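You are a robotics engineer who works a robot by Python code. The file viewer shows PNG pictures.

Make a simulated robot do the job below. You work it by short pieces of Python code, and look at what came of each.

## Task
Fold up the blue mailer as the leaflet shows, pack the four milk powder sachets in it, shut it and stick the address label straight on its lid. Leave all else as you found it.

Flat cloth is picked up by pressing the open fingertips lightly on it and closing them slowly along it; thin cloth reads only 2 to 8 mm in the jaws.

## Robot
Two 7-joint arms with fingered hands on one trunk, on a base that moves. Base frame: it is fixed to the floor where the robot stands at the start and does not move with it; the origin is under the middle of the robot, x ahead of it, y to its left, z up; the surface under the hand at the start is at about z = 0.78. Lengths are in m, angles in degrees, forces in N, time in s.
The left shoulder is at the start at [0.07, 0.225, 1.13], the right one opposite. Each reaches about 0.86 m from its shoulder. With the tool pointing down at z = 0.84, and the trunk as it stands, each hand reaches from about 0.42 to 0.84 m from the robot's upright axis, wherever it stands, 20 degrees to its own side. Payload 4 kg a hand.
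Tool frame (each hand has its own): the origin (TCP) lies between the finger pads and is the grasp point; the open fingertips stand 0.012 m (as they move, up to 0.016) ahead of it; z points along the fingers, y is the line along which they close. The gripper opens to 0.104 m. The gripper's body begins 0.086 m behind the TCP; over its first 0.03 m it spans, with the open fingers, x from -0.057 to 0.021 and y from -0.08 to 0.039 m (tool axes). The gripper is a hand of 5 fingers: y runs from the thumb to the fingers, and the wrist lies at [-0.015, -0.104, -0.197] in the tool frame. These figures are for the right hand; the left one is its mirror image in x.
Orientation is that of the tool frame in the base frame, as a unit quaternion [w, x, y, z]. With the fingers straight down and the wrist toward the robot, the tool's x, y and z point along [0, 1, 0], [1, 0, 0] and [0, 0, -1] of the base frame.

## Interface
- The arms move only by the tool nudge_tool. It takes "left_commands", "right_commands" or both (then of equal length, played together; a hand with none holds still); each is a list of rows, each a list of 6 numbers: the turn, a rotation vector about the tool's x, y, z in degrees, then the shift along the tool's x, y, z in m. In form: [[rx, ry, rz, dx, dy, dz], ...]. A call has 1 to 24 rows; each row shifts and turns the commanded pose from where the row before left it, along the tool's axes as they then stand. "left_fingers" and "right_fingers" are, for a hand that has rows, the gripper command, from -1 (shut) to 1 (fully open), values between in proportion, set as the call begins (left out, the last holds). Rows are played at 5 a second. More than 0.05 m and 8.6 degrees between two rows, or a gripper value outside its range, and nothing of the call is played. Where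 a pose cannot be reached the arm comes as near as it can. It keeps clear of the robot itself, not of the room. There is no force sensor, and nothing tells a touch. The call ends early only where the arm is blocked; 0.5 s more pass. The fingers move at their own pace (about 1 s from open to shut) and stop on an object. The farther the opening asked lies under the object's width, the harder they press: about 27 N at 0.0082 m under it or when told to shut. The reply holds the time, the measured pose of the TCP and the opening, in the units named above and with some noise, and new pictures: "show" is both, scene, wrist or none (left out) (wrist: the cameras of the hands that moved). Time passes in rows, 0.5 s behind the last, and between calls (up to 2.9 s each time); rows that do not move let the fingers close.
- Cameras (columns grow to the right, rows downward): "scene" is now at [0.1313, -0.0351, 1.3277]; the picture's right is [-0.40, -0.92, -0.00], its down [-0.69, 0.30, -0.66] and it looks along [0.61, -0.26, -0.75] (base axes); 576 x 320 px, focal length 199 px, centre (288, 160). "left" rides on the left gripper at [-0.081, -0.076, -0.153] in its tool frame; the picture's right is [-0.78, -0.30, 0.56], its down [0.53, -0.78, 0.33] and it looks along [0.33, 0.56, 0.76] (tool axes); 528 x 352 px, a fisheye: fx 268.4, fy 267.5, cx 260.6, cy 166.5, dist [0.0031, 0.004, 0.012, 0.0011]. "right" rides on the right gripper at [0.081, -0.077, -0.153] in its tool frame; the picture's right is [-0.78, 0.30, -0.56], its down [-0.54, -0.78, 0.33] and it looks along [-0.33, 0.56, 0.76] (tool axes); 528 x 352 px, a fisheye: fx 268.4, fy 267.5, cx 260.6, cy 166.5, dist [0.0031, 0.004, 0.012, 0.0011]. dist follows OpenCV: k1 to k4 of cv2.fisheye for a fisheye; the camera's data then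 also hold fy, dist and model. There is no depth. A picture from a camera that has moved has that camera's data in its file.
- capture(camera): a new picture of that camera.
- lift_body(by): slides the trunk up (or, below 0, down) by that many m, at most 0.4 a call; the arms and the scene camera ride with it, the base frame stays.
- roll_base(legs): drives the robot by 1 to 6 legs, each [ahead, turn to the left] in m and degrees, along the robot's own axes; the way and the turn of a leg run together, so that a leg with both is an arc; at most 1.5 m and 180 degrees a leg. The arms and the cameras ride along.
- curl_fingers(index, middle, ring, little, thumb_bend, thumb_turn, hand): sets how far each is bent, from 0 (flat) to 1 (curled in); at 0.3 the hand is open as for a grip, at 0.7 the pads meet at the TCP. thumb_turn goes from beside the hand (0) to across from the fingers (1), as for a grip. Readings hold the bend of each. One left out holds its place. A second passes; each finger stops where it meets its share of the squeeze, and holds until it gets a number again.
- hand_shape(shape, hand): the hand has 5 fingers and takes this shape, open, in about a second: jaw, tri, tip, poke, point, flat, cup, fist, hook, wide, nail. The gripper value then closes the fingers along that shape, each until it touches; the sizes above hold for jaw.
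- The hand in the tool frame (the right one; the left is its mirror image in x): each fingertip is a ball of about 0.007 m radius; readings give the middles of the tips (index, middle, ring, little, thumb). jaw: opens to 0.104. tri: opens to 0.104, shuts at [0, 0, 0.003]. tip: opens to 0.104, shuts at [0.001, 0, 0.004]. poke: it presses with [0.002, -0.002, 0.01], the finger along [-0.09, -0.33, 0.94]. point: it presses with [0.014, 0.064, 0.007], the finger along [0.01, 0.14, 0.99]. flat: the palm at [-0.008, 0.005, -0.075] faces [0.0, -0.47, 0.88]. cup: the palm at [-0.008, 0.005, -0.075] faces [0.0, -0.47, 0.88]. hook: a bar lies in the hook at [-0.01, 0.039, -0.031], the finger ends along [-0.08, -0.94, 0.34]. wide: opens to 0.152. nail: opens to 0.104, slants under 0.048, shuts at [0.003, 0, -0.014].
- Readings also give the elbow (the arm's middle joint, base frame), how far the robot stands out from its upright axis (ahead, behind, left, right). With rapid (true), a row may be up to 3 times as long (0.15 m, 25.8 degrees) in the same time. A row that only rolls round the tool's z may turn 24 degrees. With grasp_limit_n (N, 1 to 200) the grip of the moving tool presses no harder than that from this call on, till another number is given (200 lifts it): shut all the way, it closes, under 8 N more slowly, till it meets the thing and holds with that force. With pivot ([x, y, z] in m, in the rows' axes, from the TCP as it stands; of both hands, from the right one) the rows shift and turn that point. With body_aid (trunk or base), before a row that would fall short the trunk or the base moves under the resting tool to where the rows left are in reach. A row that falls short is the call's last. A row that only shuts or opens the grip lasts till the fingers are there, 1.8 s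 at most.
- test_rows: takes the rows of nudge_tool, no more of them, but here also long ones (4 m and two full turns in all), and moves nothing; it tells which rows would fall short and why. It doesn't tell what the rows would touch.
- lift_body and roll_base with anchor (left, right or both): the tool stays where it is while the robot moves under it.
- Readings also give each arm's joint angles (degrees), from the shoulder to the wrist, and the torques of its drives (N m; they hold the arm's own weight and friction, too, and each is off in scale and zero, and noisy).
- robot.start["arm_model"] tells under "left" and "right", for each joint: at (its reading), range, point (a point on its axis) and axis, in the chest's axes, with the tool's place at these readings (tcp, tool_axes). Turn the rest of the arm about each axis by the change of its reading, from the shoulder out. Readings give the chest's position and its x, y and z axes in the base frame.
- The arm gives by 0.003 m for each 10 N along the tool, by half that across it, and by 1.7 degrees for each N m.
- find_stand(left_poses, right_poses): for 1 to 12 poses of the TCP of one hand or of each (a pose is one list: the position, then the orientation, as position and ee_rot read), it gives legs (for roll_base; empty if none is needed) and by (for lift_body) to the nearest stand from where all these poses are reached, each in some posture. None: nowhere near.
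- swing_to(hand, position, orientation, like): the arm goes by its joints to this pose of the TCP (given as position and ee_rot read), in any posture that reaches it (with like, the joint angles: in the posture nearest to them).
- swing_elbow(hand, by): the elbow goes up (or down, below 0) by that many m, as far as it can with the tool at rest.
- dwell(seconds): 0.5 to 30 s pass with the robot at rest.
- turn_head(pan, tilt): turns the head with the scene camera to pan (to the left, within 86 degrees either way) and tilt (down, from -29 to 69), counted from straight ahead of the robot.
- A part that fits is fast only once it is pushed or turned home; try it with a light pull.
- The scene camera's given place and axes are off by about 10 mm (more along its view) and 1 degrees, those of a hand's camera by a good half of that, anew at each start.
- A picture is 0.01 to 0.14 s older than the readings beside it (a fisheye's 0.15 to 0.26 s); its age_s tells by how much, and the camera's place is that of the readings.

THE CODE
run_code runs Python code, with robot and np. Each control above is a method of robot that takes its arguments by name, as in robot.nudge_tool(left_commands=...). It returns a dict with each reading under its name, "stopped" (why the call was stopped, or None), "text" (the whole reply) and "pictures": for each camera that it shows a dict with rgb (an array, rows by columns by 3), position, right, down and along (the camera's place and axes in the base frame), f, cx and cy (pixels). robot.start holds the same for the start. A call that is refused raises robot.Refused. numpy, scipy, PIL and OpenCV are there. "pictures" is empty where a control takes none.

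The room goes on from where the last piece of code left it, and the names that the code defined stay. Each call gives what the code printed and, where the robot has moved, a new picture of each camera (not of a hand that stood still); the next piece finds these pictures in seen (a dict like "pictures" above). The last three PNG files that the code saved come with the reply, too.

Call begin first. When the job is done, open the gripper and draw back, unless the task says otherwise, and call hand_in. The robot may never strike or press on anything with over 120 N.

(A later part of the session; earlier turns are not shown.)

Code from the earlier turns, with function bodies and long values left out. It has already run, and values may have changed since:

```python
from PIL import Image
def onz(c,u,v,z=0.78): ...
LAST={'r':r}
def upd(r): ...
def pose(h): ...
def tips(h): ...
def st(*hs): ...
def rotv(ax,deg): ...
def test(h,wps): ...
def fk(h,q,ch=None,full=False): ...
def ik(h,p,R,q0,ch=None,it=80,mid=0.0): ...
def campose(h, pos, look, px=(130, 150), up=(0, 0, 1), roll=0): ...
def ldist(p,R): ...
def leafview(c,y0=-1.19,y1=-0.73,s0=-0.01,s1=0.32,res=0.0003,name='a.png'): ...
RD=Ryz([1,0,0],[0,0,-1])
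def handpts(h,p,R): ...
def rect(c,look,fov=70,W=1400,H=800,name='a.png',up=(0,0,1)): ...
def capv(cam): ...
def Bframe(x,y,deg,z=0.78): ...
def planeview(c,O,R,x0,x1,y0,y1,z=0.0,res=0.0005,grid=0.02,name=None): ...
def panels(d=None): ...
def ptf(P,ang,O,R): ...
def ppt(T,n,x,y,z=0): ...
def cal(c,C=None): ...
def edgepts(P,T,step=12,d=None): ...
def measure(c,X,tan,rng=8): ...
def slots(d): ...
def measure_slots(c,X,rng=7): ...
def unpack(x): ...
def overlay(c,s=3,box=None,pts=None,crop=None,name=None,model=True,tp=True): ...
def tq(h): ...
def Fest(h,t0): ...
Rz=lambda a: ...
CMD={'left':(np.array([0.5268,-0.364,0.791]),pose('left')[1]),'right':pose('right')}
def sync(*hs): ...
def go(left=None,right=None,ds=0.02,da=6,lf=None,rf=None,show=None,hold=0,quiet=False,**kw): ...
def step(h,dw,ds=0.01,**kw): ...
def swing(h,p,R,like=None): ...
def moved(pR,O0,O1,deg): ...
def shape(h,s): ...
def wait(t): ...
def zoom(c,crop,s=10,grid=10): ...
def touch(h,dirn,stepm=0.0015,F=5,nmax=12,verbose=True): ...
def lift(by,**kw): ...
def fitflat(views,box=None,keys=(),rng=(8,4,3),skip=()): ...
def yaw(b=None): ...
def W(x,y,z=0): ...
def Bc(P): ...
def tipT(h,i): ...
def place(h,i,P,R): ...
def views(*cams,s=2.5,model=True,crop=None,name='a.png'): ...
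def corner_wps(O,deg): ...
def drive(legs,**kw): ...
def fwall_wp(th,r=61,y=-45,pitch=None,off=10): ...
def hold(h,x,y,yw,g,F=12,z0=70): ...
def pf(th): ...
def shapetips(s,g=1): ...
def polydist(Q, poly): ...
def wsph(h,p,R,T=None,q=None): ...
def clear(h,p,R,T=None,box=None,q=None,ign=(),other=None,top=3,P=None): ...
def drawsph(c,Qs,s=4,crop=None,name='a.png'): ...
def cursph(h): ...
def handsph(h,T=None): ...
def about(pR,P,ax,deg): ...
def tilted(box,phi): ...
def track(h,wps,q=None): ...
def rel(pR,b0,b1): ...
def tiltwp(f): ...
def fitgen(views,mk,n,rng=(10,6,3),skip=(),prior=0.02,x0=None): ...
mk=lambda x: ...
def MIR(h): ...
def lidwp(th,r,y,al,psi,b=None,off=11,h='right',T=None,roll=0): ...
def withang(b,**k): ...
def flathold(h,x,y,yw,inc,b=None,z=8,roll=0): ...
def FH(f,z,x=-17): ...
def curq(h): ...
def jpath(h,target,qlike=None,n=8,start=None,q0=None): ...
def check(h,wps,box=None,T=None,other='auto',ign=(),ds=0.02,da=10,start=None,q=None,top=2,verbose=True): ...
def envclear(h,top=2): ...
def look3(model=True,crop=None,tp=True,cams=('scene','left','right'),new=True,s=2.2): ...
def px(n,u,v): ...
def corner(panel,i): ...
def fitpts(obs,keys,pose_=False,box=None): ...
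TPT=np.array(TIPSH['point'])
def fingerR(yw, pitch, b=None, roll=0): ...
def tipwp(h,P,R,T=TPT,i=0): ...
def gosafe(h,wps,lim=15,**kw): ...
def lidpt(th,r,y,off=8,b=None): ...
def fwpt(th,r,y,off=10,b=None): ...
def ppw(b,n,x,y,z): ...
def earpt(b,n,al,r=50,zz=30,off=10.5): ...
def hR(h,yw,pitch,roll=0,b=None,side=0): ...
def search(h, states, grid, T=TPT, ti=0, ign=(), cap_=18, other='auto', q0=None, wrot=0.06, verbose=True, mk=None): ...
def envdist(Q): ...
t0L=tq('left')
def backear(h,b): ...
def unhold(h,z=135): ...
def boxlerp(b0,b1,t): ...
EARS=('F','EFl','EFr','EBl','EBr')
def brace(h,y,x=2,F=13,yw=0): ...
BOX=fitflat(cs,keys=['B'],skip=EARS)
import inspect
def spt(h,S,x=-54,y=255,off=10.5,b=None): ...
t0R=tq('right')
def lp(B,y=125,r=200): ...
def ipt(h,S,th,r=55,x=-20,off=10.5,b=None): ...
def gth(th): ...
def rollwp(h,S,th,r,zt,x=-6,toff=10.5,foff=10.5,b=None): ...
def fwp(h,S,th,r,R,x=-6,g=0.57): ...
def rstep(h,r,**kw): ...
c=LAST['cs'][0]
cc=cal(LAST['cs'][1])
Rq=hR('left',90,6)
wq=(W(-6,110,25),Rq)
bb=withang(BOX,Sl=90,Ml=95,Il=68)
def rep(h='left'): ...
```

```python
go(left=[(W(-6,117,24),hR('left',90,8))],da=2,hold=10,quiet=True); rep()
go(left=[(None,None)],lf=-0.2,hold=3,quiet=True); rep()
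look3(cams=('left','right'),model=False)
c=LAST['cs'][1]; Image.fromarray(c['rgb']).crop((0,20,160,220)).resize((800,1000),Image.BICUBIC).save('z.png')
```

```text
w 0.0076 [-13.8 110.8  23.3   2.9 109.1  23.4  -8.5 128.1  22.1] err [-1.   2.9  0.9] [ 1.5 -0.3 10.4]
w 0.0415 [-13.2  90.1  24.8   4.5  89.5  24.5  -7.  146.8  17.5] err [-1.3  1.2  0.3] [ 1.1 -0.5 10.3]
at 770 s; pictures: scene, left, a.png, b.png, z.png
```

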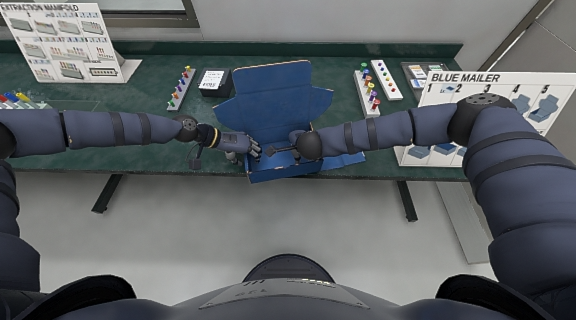

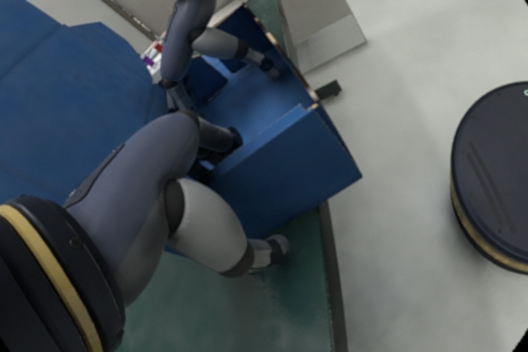

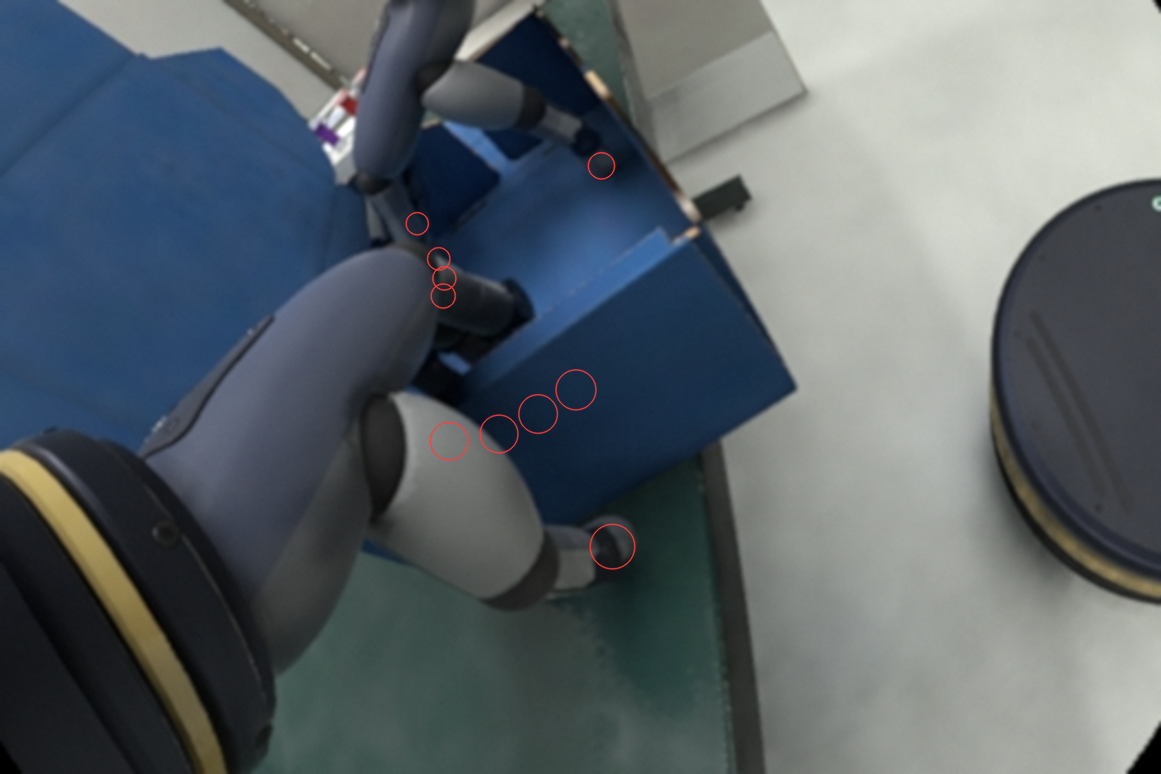

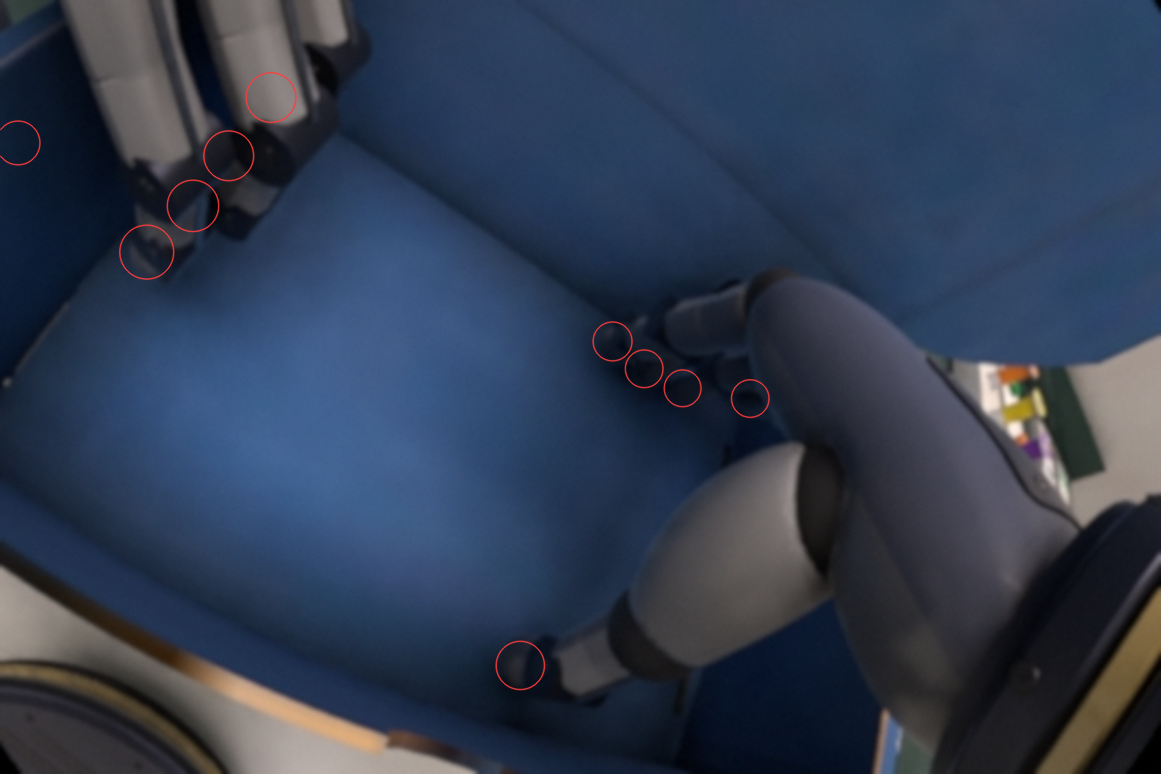

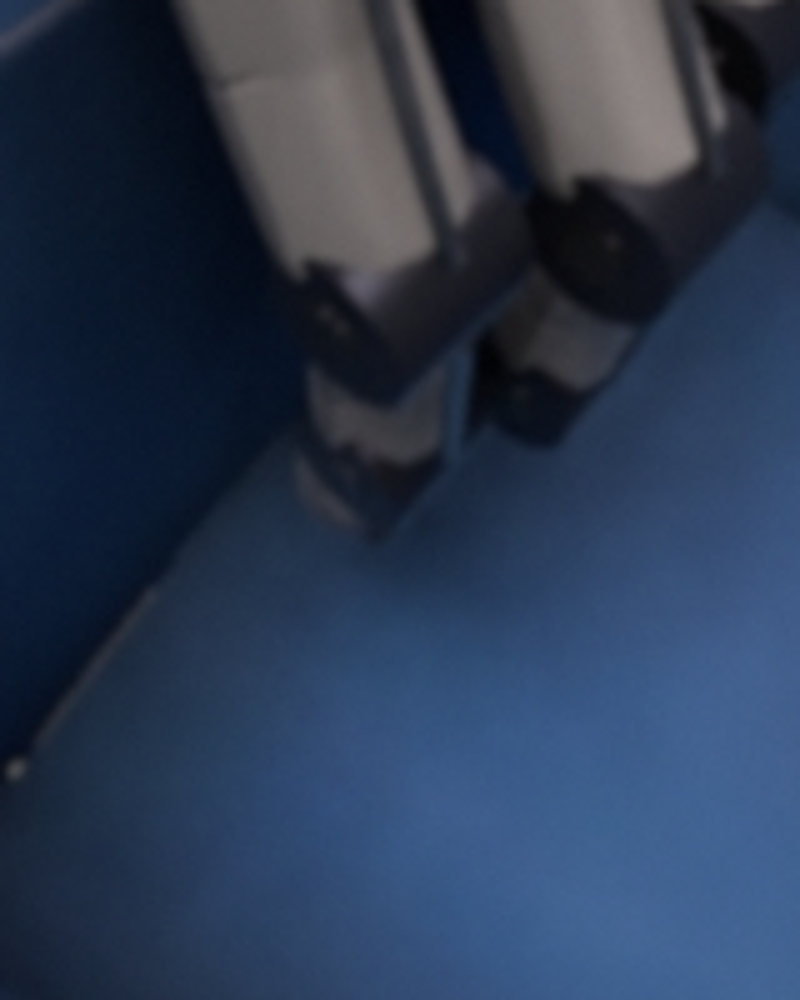

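```python
BOX['ang'].update(Sl=90,Ml=90,Il=90,EFl=90,EBl=90)
qq=np.array([25,98,-70,115,75,30,-75.]); print(fk('left',qq),fk('right',qq))
go(left=[(W(-4,118,35),hR('left',90,8))],ds=0.008,hold=1,quiet=True); sync('left')
go(left=[(None,None)],lf=-1,hold=4,grasp_limit_n=15,quiet=True); rep()
unhold('right')
B1=dict(O=np.array([0.391,-0.290,0.7834]),R=Rz(-11),ang=dict(BOX['ang']))
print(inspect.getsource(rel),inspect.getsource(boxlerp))
wl=[rel(CMD['left'],BOX,boxlerp(BOX,B1,t)) for t in (0.33,0.66,1)]
print(test('left',wl)[:200]); print([ (q.round(0),round(e,4)) for q,e in track('left',wl)])
park=[(np.array([0.33,-0.42,0.95]),Rz(25)@RD),(np.array([0.22,-0.55,0.96]),hR('right',60,12,b=B1))]
check('right',park,T=shapetips('jaw',0.3)); print(test('right',park)[:200])
```

```text
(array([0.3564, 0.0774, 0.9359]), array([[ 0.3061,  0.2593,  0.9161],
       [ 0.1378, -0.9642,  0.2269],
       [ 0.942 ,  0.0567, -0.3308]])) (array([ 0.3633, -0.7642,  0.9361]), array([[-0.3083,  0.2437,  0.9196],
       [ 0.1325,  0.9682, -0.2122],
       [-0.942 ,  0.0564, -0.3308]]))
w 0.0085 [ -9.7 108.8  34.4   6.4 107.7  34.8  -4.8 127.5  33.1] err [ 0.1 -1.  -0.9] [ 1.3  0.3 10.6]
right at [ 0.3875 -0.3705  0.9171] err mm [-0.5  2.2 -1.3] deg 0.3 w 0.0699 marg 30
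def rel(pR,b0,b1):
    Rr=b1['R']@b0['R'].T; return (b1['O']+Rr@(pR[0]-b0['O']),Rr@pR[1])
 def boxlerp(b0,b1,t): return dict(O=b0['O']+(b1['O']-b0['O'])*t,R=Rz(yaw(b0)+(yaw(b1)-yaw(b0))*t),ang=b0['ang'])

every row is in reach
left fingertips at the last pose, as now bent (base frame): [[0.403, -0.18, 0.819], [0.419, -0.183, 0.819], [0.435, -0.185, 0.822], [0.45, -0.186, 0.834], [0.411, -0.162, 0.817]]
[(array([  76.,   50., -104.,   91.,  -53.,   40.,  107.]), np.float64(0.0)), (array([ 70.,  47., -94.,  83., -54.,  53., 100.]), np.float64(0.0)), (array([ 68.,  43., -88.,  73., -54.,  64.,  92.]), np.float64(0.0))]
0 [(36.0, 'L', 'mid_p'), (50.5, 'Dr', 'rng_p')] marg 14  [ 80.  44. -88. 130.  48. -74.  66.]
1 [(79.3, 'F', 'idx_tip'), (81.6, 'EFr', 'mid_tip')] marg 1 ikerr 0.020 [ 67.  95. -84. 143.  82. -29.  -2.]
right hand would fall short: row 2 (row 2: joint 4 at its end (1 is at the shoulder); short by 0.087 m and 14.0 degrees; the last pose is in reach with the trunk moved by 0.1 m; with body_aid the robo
at 778 s; pictures: scene, right, left
```

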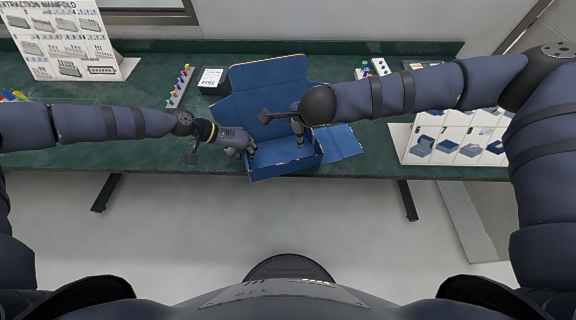

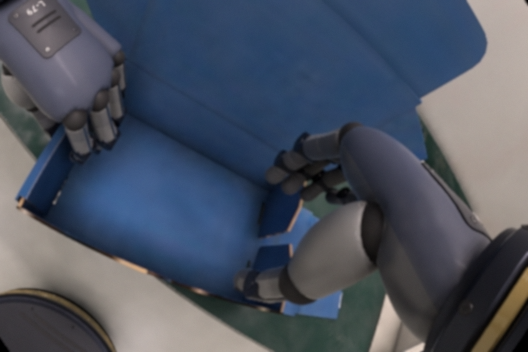

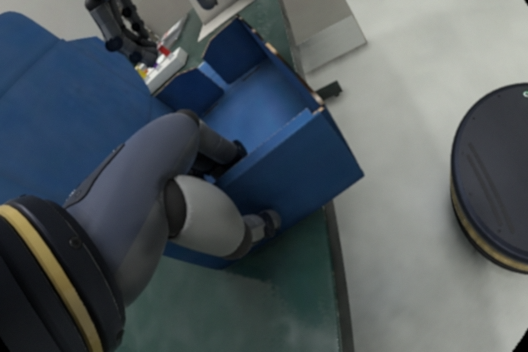

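```python
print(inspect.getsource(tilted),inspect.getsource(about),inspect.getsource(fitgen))
cs=look3(cams=('scene','right'))
```

```text
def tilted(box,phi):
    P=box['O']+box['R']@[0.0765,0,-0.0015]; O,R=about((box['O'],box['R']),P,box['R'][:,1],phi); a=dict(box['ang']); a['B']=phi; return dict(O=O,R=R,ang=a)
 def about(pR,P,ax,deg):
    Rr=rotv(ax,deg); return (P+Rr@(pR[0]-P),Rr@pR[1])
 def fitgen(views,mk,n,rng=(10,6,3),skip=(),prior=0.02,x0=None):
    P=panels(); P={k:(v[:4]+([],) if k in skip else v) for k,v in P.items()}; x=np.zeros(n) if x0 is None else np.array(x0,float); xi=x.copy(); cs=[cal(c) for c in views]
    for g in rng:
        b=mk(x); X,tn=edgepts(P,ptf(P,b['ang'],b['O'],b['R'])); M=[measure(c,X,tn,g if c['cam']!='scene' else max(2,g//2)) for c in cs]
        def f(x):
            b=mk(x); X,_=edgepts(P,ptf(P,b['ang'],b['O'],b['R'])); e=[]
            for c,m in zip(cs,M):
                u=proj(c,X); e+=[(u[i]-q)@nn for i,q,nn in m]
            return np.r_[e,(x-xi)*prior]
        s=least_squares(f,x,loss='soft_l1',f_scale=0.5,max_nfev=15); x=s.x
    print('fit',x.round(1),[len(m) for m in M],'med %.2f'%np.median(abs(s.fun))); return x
at 778 s; pictures: a.png, b.png
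```

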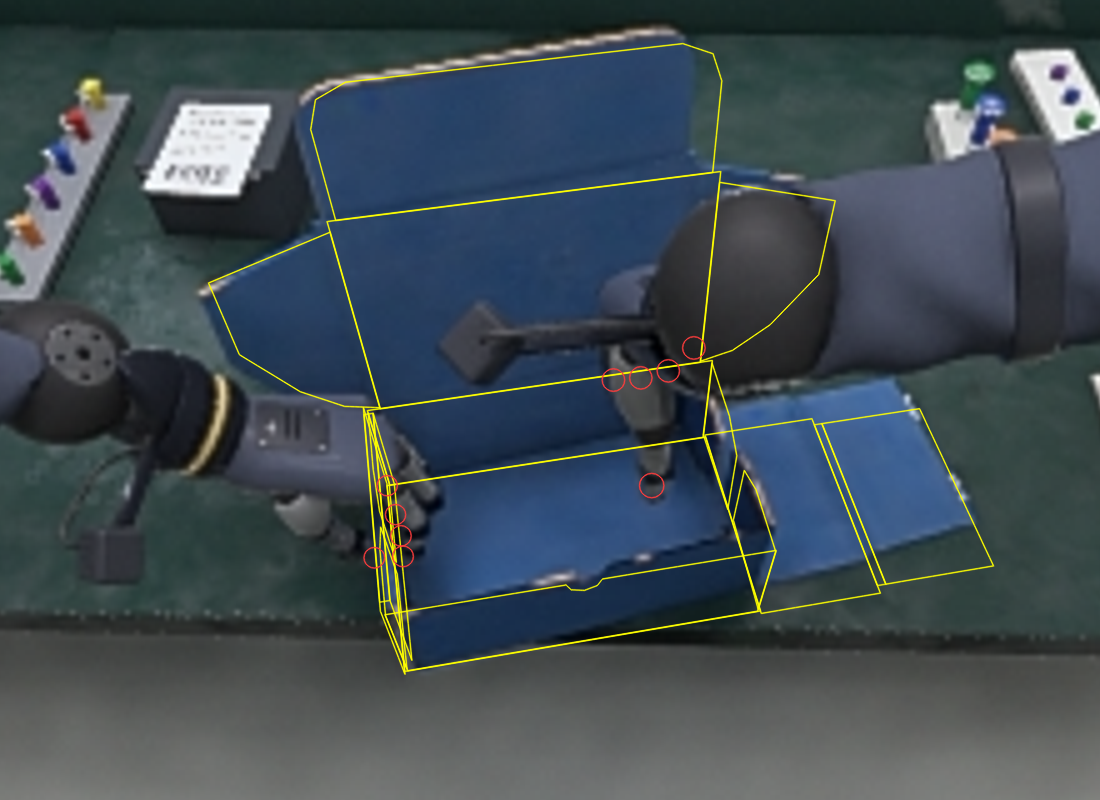

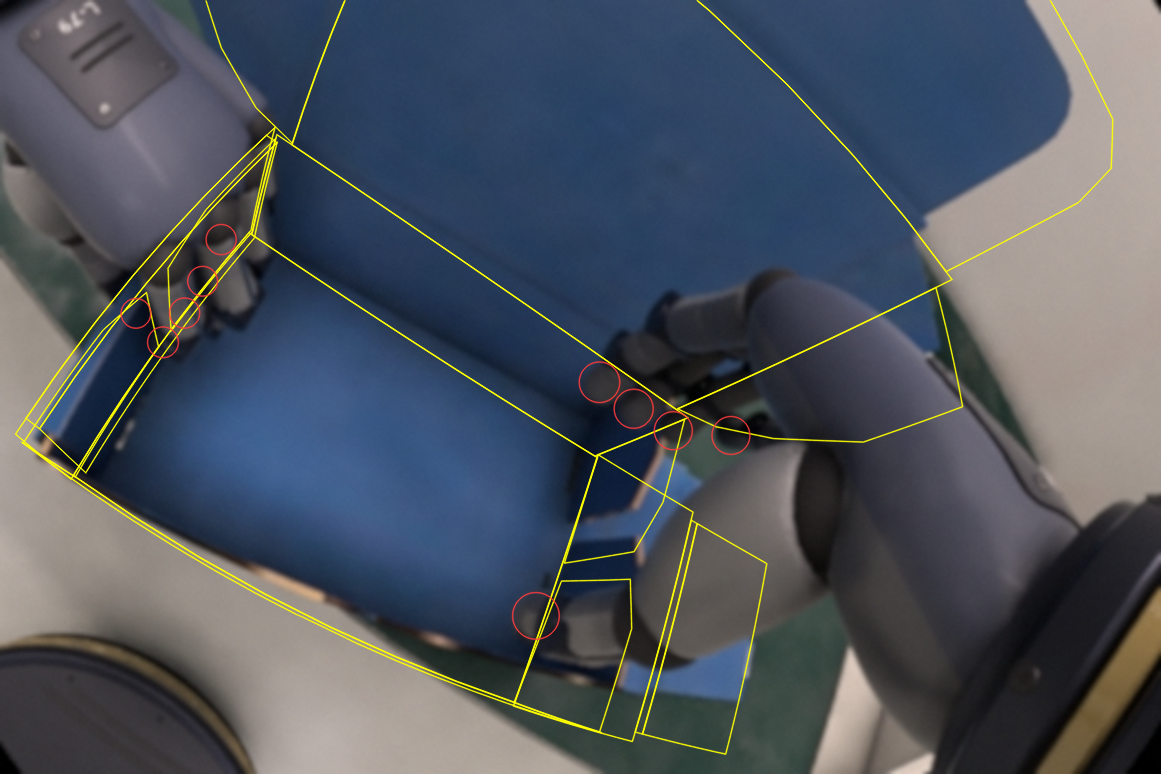

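```python
b=fitpts([('a',200,292,'Dl',4),('a',803,177,'Dr',4),('a',892,379,'Ir',4),('a',975,522,'Ir',1),('a',405,668,'base',1),('b',737,700,'Ir',1)],['B'],pose_=True)
BOX.update(b)
SK=EARS+['Il','Ml'] if isinstance(EARS,list) else tuple(EARS)+('Il','Ml')
b=fitflat(cs,keys=['B'],skip=SK); print(b is BOX)
look3(new=False,cams=('scene','right'))
```

```text
[ 0.4039 -0.3178  0.7834] yaw 15.6 {'F': 88.0, 'B': 90.5, 'L': 0.0, 'EFr': 89.0, 'EBr': 90.0, 'EBl': 90.0, 'EFl': 90.0, 'Sl': 90.0, 'Ml': 90.0, 'Il': 90.0} res [-1.9  0.   0.4 -0.2 -0.7 -0.7 -0.4 -0.1  0.8 -0.5  0.3  0.7]
fit [ 0.3938 -0.322   0.7834] yaw 17.8 {'F': 88.0, 'B': 88.6, 'L': 0.0, 'EFr': 89.0, 'EBr': 90.0, 'EBl': 90.0, 'EFl': 90.0, 'Sl': 90.0, 'Ml': 90.0, 'Il': 90.0} n [12, 6] med 0.16
False
at 778 s; pictures: a.png, b.png
```

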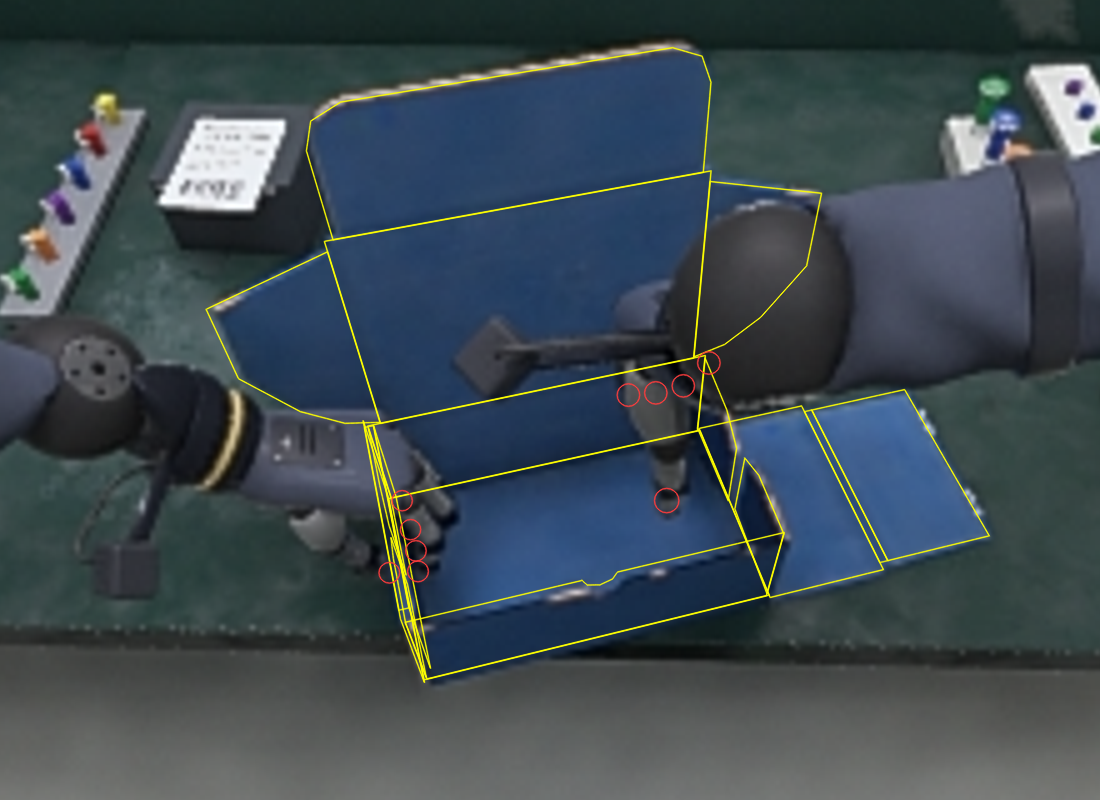

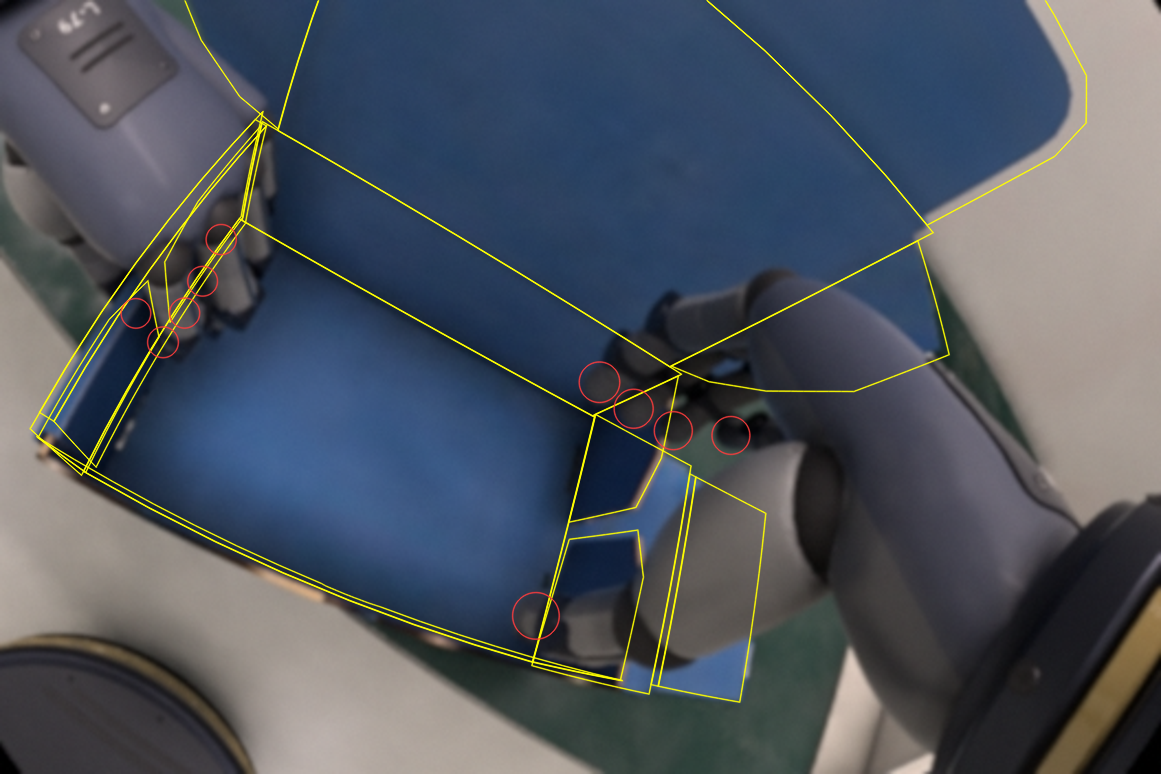

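```python
pq,Rq_=fk('right',qq)
qt,e=ik('right',np.array([0.27,-0.66,0.93]),Rz(15)@Rq_,qq,mid=0.1); print(qt.round(0),e)
qs=qt.copy(); qs[5]=-22; ws=fk('right',qs); print(ws[0].round(3),ws[1].round(2))
park=[(np.array([0.34,-0.43,0.94]),Rz(30)@RD),(np.array([0.28,-0.52,0.93]),Rz(60)@RD@rotv([1,0,0],-10)),ws]
check('right',park,T=shapetips('jaw',0.3)); print(test('right',park)[:200])
for t in np.linspace(0,1,4):
    q=qs+(qt-qs)*t; p,R=fk('right',q); print(p.round(3),clear('right',p,R,TPT,B1,q,(),None,top=2))
```

```text
[ 17. 104. -73. 130.  66.  37. -81.] 4.44563860051511e-07
[ 0.135 -0.75   0.785] [[-0.85 -0.29  0.44]
 [-0.45  0.84 -0.3 ]
 [-0.28 -0.45 -0.84]]
0 [(48.9, 'F', 'thb_tip'), (51.4, 'L', 'mid_p')] marg 16  [ 79.  47. -89. 128.  50. -67.  58.]
1 [(63.6, 'F', 'mid_tip'), (65.7, 'EFr', 'mid_tip')] marg 10  [ 60.  78. -76. 133.  80. -36.  -7.]
2 [(88.4, 'F', 'rng_tip'), (89.8, 'EFr', 'rng_tip')] marg 10  [ 15. 104. -72. 130.  65. -22. -81.]
every row is in reach
right fingertips at the last pose, as now bent (base frame): [[0.12, -0.72, 0.762], [0.134, -0.713, 0.767], [0.146, -0.705, 0.774], [0.153, -0.691, 0.789], [0.149, -0.787, 0.801]
[ 0.135 -0.75   0.785] [(184.8, 'Ir', 'lit_p'), (185.8, 'table', 'lit_p')]
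[ 0.191 -0.708  0.814] [(127.2, 'Ir', 'idx_tip'), (152.0, 'table', 'idx_tip')]
[ 0.238 -0.677  0.864] [(84.9, 'Ir', 'idx_tip'), (114.1, 'table', 'idx_tip')]
[ 0.27 -0.66  0.93] [(134.1, 'Ir', 'idx_tip'), (147.0, 'table', 'idx_tip')]
at 778 s; pictures: scene
```

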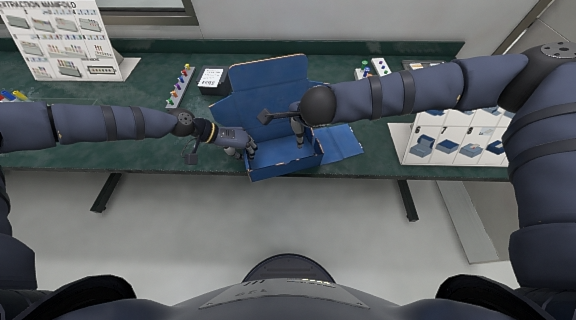

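```python
if gosafe('right',park,ds=0.03,lim=30):
    shape('right','point'); print(curq('right'))
    q=curq('right'); qt2=q.copy(); qt2[5]=30
    qt2,e=ik('right',*fk('right',qt),qt2,mid=0.0); print(qt2.round(0),e)
    try: swing('right',*fk('right',qt),like=qt2)
    except robot.Refused as e: print(e)
B1=dict(O=np.array([0.391,-0.290,0.7834]),R=Rz(-11),ang=dict(BOX['ang']))
p0=(CMD['left'][0],CMD['left'][1]@rotv([1,0,0],4))
wl=[rel(p0,BOX,boxlerp(BOX,B1,t)) for t in (0.25,0.5,0.75,1)]
print(test('left',wl)[:200]); print([ (q.round(0),round(e,4)) for q,e in track('left',wl)])
```

```text
right [ 0.3389 -0.431   0.9402] err [-1.1 -1.   0.2] marg 16 [(149, 'table', 'mid_tip'), (277, 'leaflet', 'palm'), (283, 'rack', 'lit_tip')]
right [ 0.2807 -0.5209  0.931 ] err [ 0.7 -0.9  1. ] marg 11 [(148, 'table', 'mid_tip'), (223, 'leaflet', 'palm'), (290, 'rack', 'lit_tip')]
right [ 0.1363 -0.7516  0.7863] err [ 1.6 -1.7  0.9] marg 16 [(170, 'table', 'lit_tip'), (203, 'leaflet', 'lit_tip'), (419, 'rack', 'lit_tip')]
[  80.1  105.3 -128.6  128.6   69.1  -35.6  -93.7]
[  69.  105. -118.  130.   48.   26.  -67.] 1.8921376989352723e-05
right p [ 0.2681 -0.6591  0.9427] y [-0.01  1.    0.06] z [ 0.94  0.03 -0.33] w 0.0957 q [72.5, 104.6, -122.1, 130.0, 49.1, 25.6, -69.1] elb [-0.1096, -0.8966, 1.2178]
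every row is in reach
left fingertips at the last pose, as now bent (base frame): [[0.394, -0.18, 0.817], [0.412, -0.184, 0.818], [0.429, -0.188, 0.82], [0.443, -0.191, 0.834], [0.406, -0.163, 0.817]]
[(array([  77.,   48., -108.,   91.,  -58.,   37.,  113.]), np.float64(0.0)), (array([ 71.,  47., -96.,  85., -60.,  49., 106.]), np.float64(0.0)), (array([ 67.,  44., -90.,  79., -60.,  58.,  98.]), np.float64(0.0)), (array([ 66.,  40., -86.,  72., -61.,  67.,  91.]), np.float64(0.0))]
at 788 s; pictures: scene, right
```

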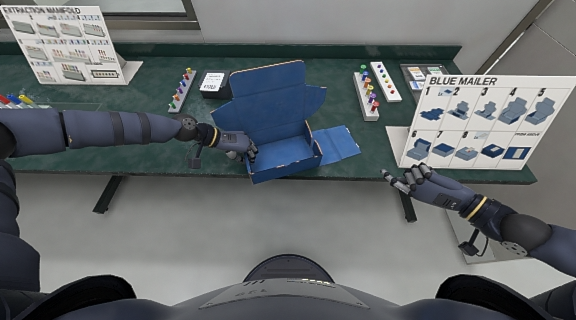

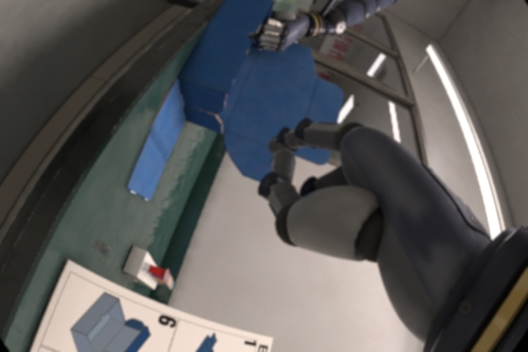

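```python
go(left=[p0],da=2,quiet=True)
go(left=wl,ds=0.008,da=2.5,hold=2); print(envclear('left',3))
BOX.update(O=B1['O'],R=B1['R'])
go(left=[(None,None)],lf=-0.3,hold=3,quiet=True)
cs=look3(cams=('scene','right'))
```

```text
left at [ 0.4047 -0.1738  0.8196] err mm [-0.1 -1.  -0.7] deg 0.3 w 0.0078 marg 35
[(30, 'table', 'idx_tip'), (221, 'disp', 'palm'), (273, 'strip', 'wrist')]
at 794 s; pictures: scene, left, a.png, b.png
```

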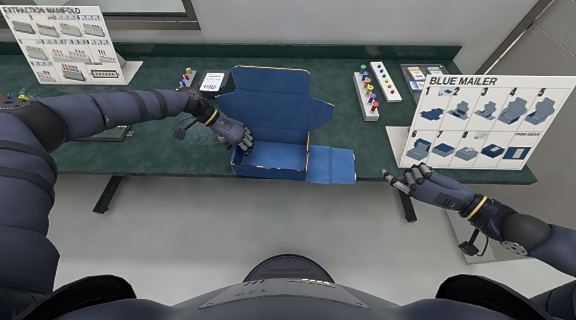

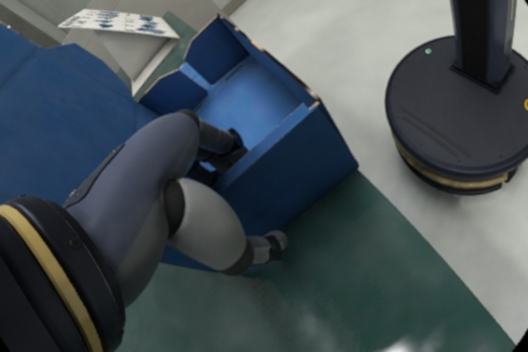

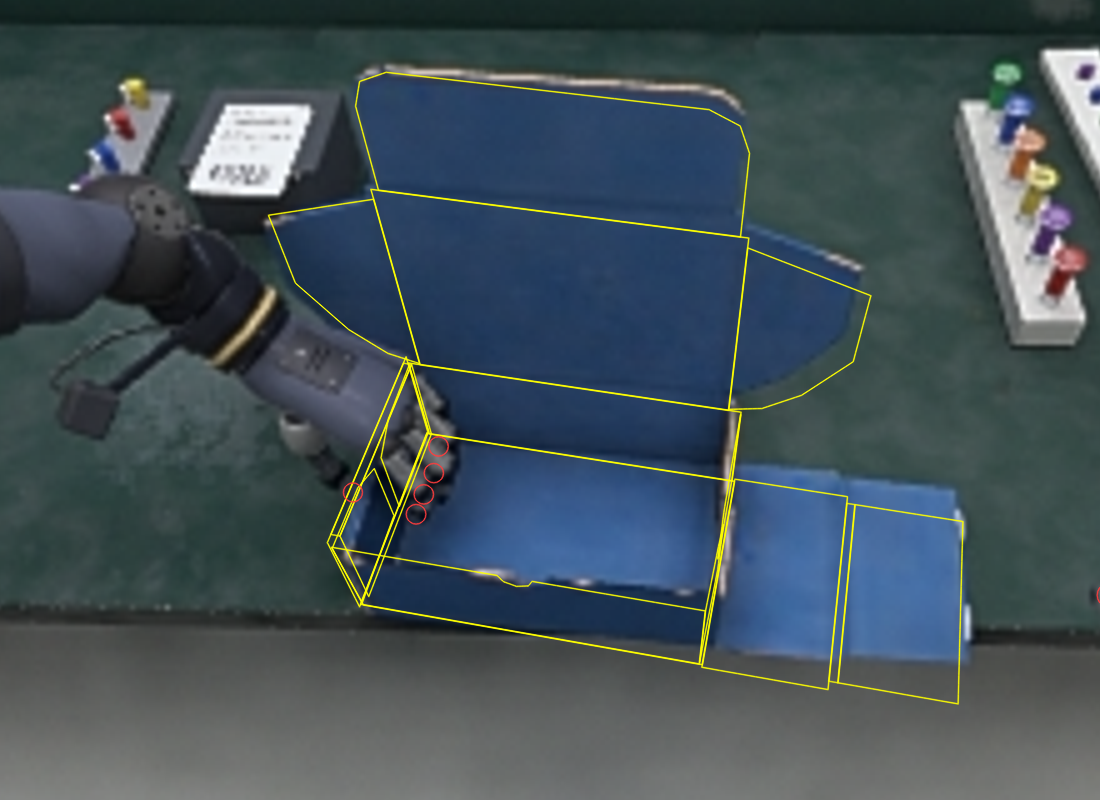

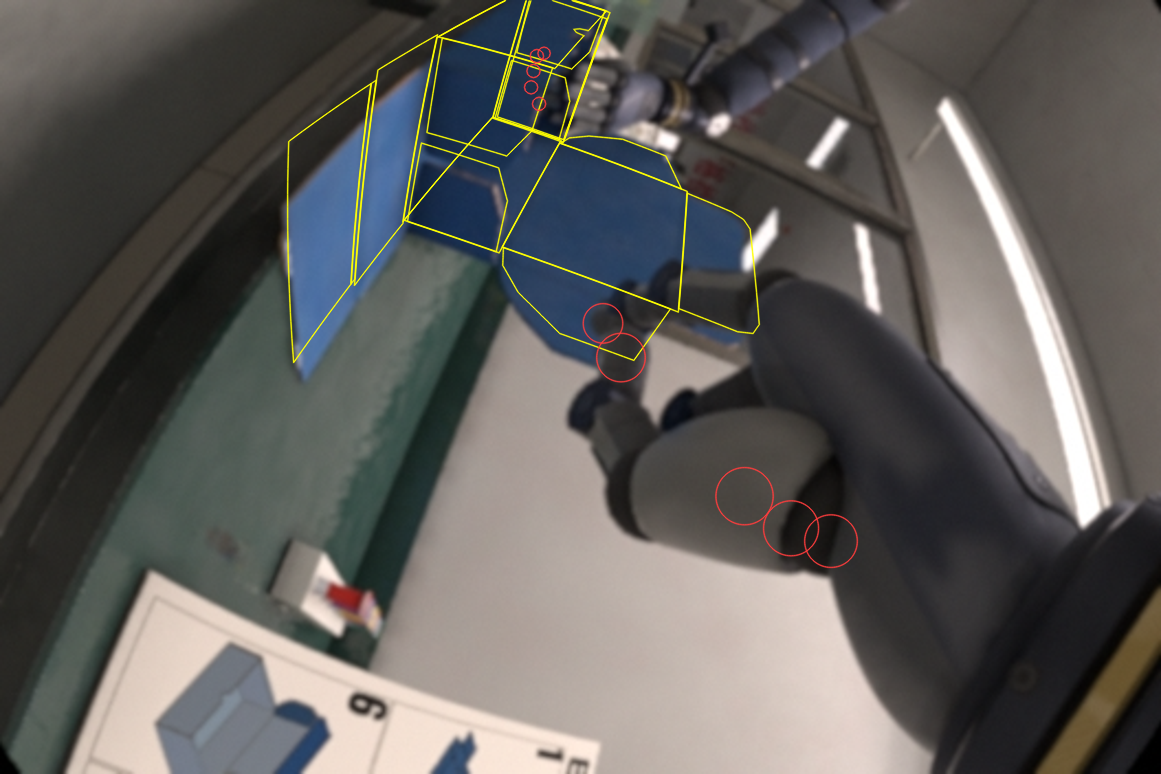

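```python
b=fitpts([('a',266,222,'Dl',4),('a',862,269,'Dr',4),('a',954,490,'Ir',4),('a',968,661,'Ir',1),('a',714,650,'base',0),('b',302,380,'Ir',4)],['B'],pose_=True)
BOX.update(b)
B1=dict(O=np.array([0.389,-0.290,0.7834]),R=Rz(-13),ang=dict(BOX['ang']))
go(left=[(None,None)],lf=-1,hold=4,grasp_limit_n=25,quiet=True)
wl=[rel(CMD['left'],BOX,boxlerp(BOX,B1,t)) for t in (0.5,1)]
t=test('left',wl); print(t[:100])
go(left=wl,ds=0.004,da=1.5,hold=2)
go(left=[(None,None)],lf=-0.3,hold=3,quiet=True)
BOX.update(O=B1['O'],R=B1['R'])
cs=look3(cams=('scene','right'))
```

```text
[ 0.3945 -0.2906  0.7834] yaw -6.3 {'F': 88.0, 'B': 89.8, 'L': 0.0, 'EFr': 89.0, 'EBr': 90.0, 'EBl': 90.0, 'EFl': 90.0, 'Sl': 90.0, 'Ml': 90.0, 'Il': 90.0} res [-2.4 -0.  -0.2 -0.4 -0.2  0.2 -0.5  1.4 -0.1 -0.3 -1.5  0.7]
every row is in reach
left fingertips at the last pose, as now bent (base frame): [[0.403, -0.178, 0
left at [ 0.413  -0.1732  0.8179] err mm [ 0.1  0.9 -2.4] deg 0.2 w 0.0019 marg 36
at 800 s; pictures: scene, left, a.png, b.png
```

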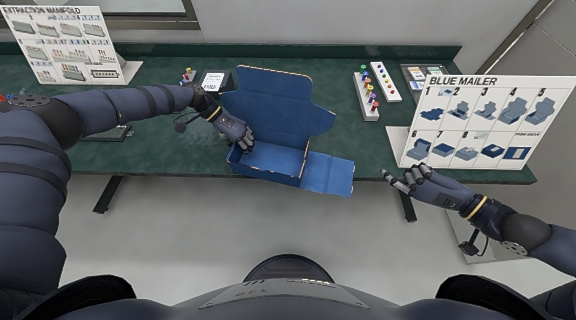

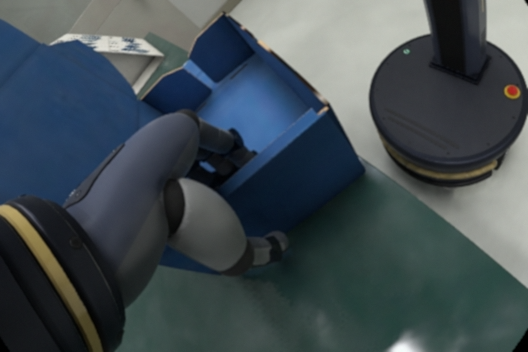

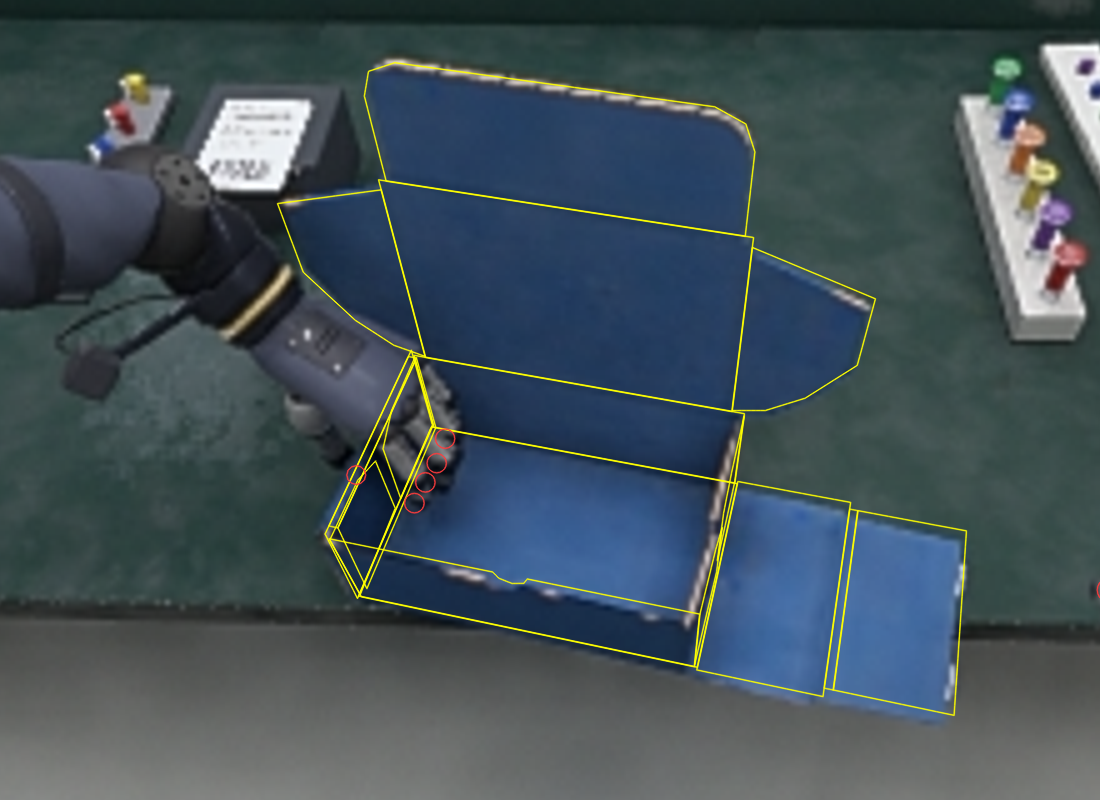

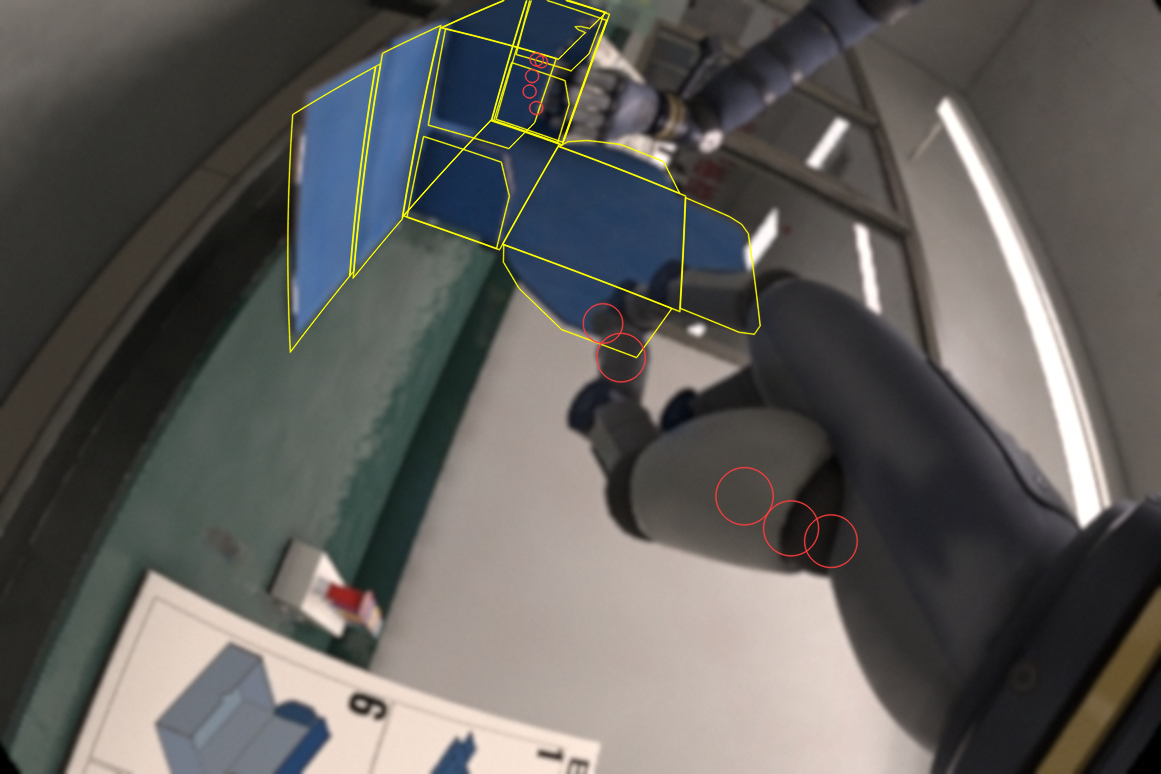

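```python
b=fitpts([('a',280,205,'Dl',4),('a',873,308,'Dr',4),('a',962,543,'Ir',4),('a',947,723,'Ir',1),('a',688,670,'base',0),('b',292,345,'Ir',4),('b',308,92,'Ir',1)],['B'],pose_=True)
BOX.update(b)
p,R=CMD['left']
go(left=[(p+[0,0,0.085],R),(W(-15,70,125),hR('left',80,3))],ds=0.02,lf=-0.3,hold=1)
sync('left')
cs=views('scene','left','right'); b=fitflat(cs,keys=['B'],skip=SK); BOX.update(b)
look3(new=False)
Rb=hR('left',80,0); Tb=shapetips('jaw',0.1)
check('left',[(W(-12,50,110),Rb),(W(-12,50,12),Rb)],T=Tb,top=5)
```

```text
[ 0.3924 -0.287   0.7834] yaw -15.0 {'F': 88.0, 'B': 91.8, 'L': 0.0, 'EFr': 89.0, 'EBr': 90.0, 'EBl': 90.0, 'EFl': 90.0, 'Sl': 90.0, 'Ml': 90.0, 'Il': 90.0} res [-0.4 -1.1 -0.4  0.4  0.2 -0.7 -1.   0.2 -0.2 -0.4 -1.7 -2.2 -4.2  0.3]
left at [ 0.3967 -0.2156  0.9072] err mm [ 0.6 -0.1 -1.2] deg 0.2 w 0.0385 marg 32
fit [ 0.3856 -0.2837  0.7834] yaw -13.4 {'F': 88.0, 'B': 89.5, 'L': 0.0, 'EFr': 89.0, 'EBr': 90.0, 'EBl': 90.0, 'EFl': 90.0, 'Sl': 90.0, 'Ml': 90.0, 'Il': 90.0} n [18, 16, 16] med 0.55
0 [(24.4, 'Ml', 'thb_tip'), (25.3, 'Il', 'thb_tip'), (28.0, 'L', 'lit_p'), (30.4, 'Sl', 'thb_tip'), (34.1, 'T', 'palm')] marg 40  [  85.   43. -103.   93.  -62.   50.  122.]
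1 [(-4.2, 'Il', 'thb_p'), (-1.1, 'Ml', 'thb_p'), (0.5, 'base', 'idx_tip'), (2.8, 'EFl', 'thb_p'), (3.9, 'table', 'idx_tip')] marg 48  [ 64.  39. -89.  84. -75.  51. 117.]
at 803 s; pictures: scene, left, a.png, b.png, c.png
```

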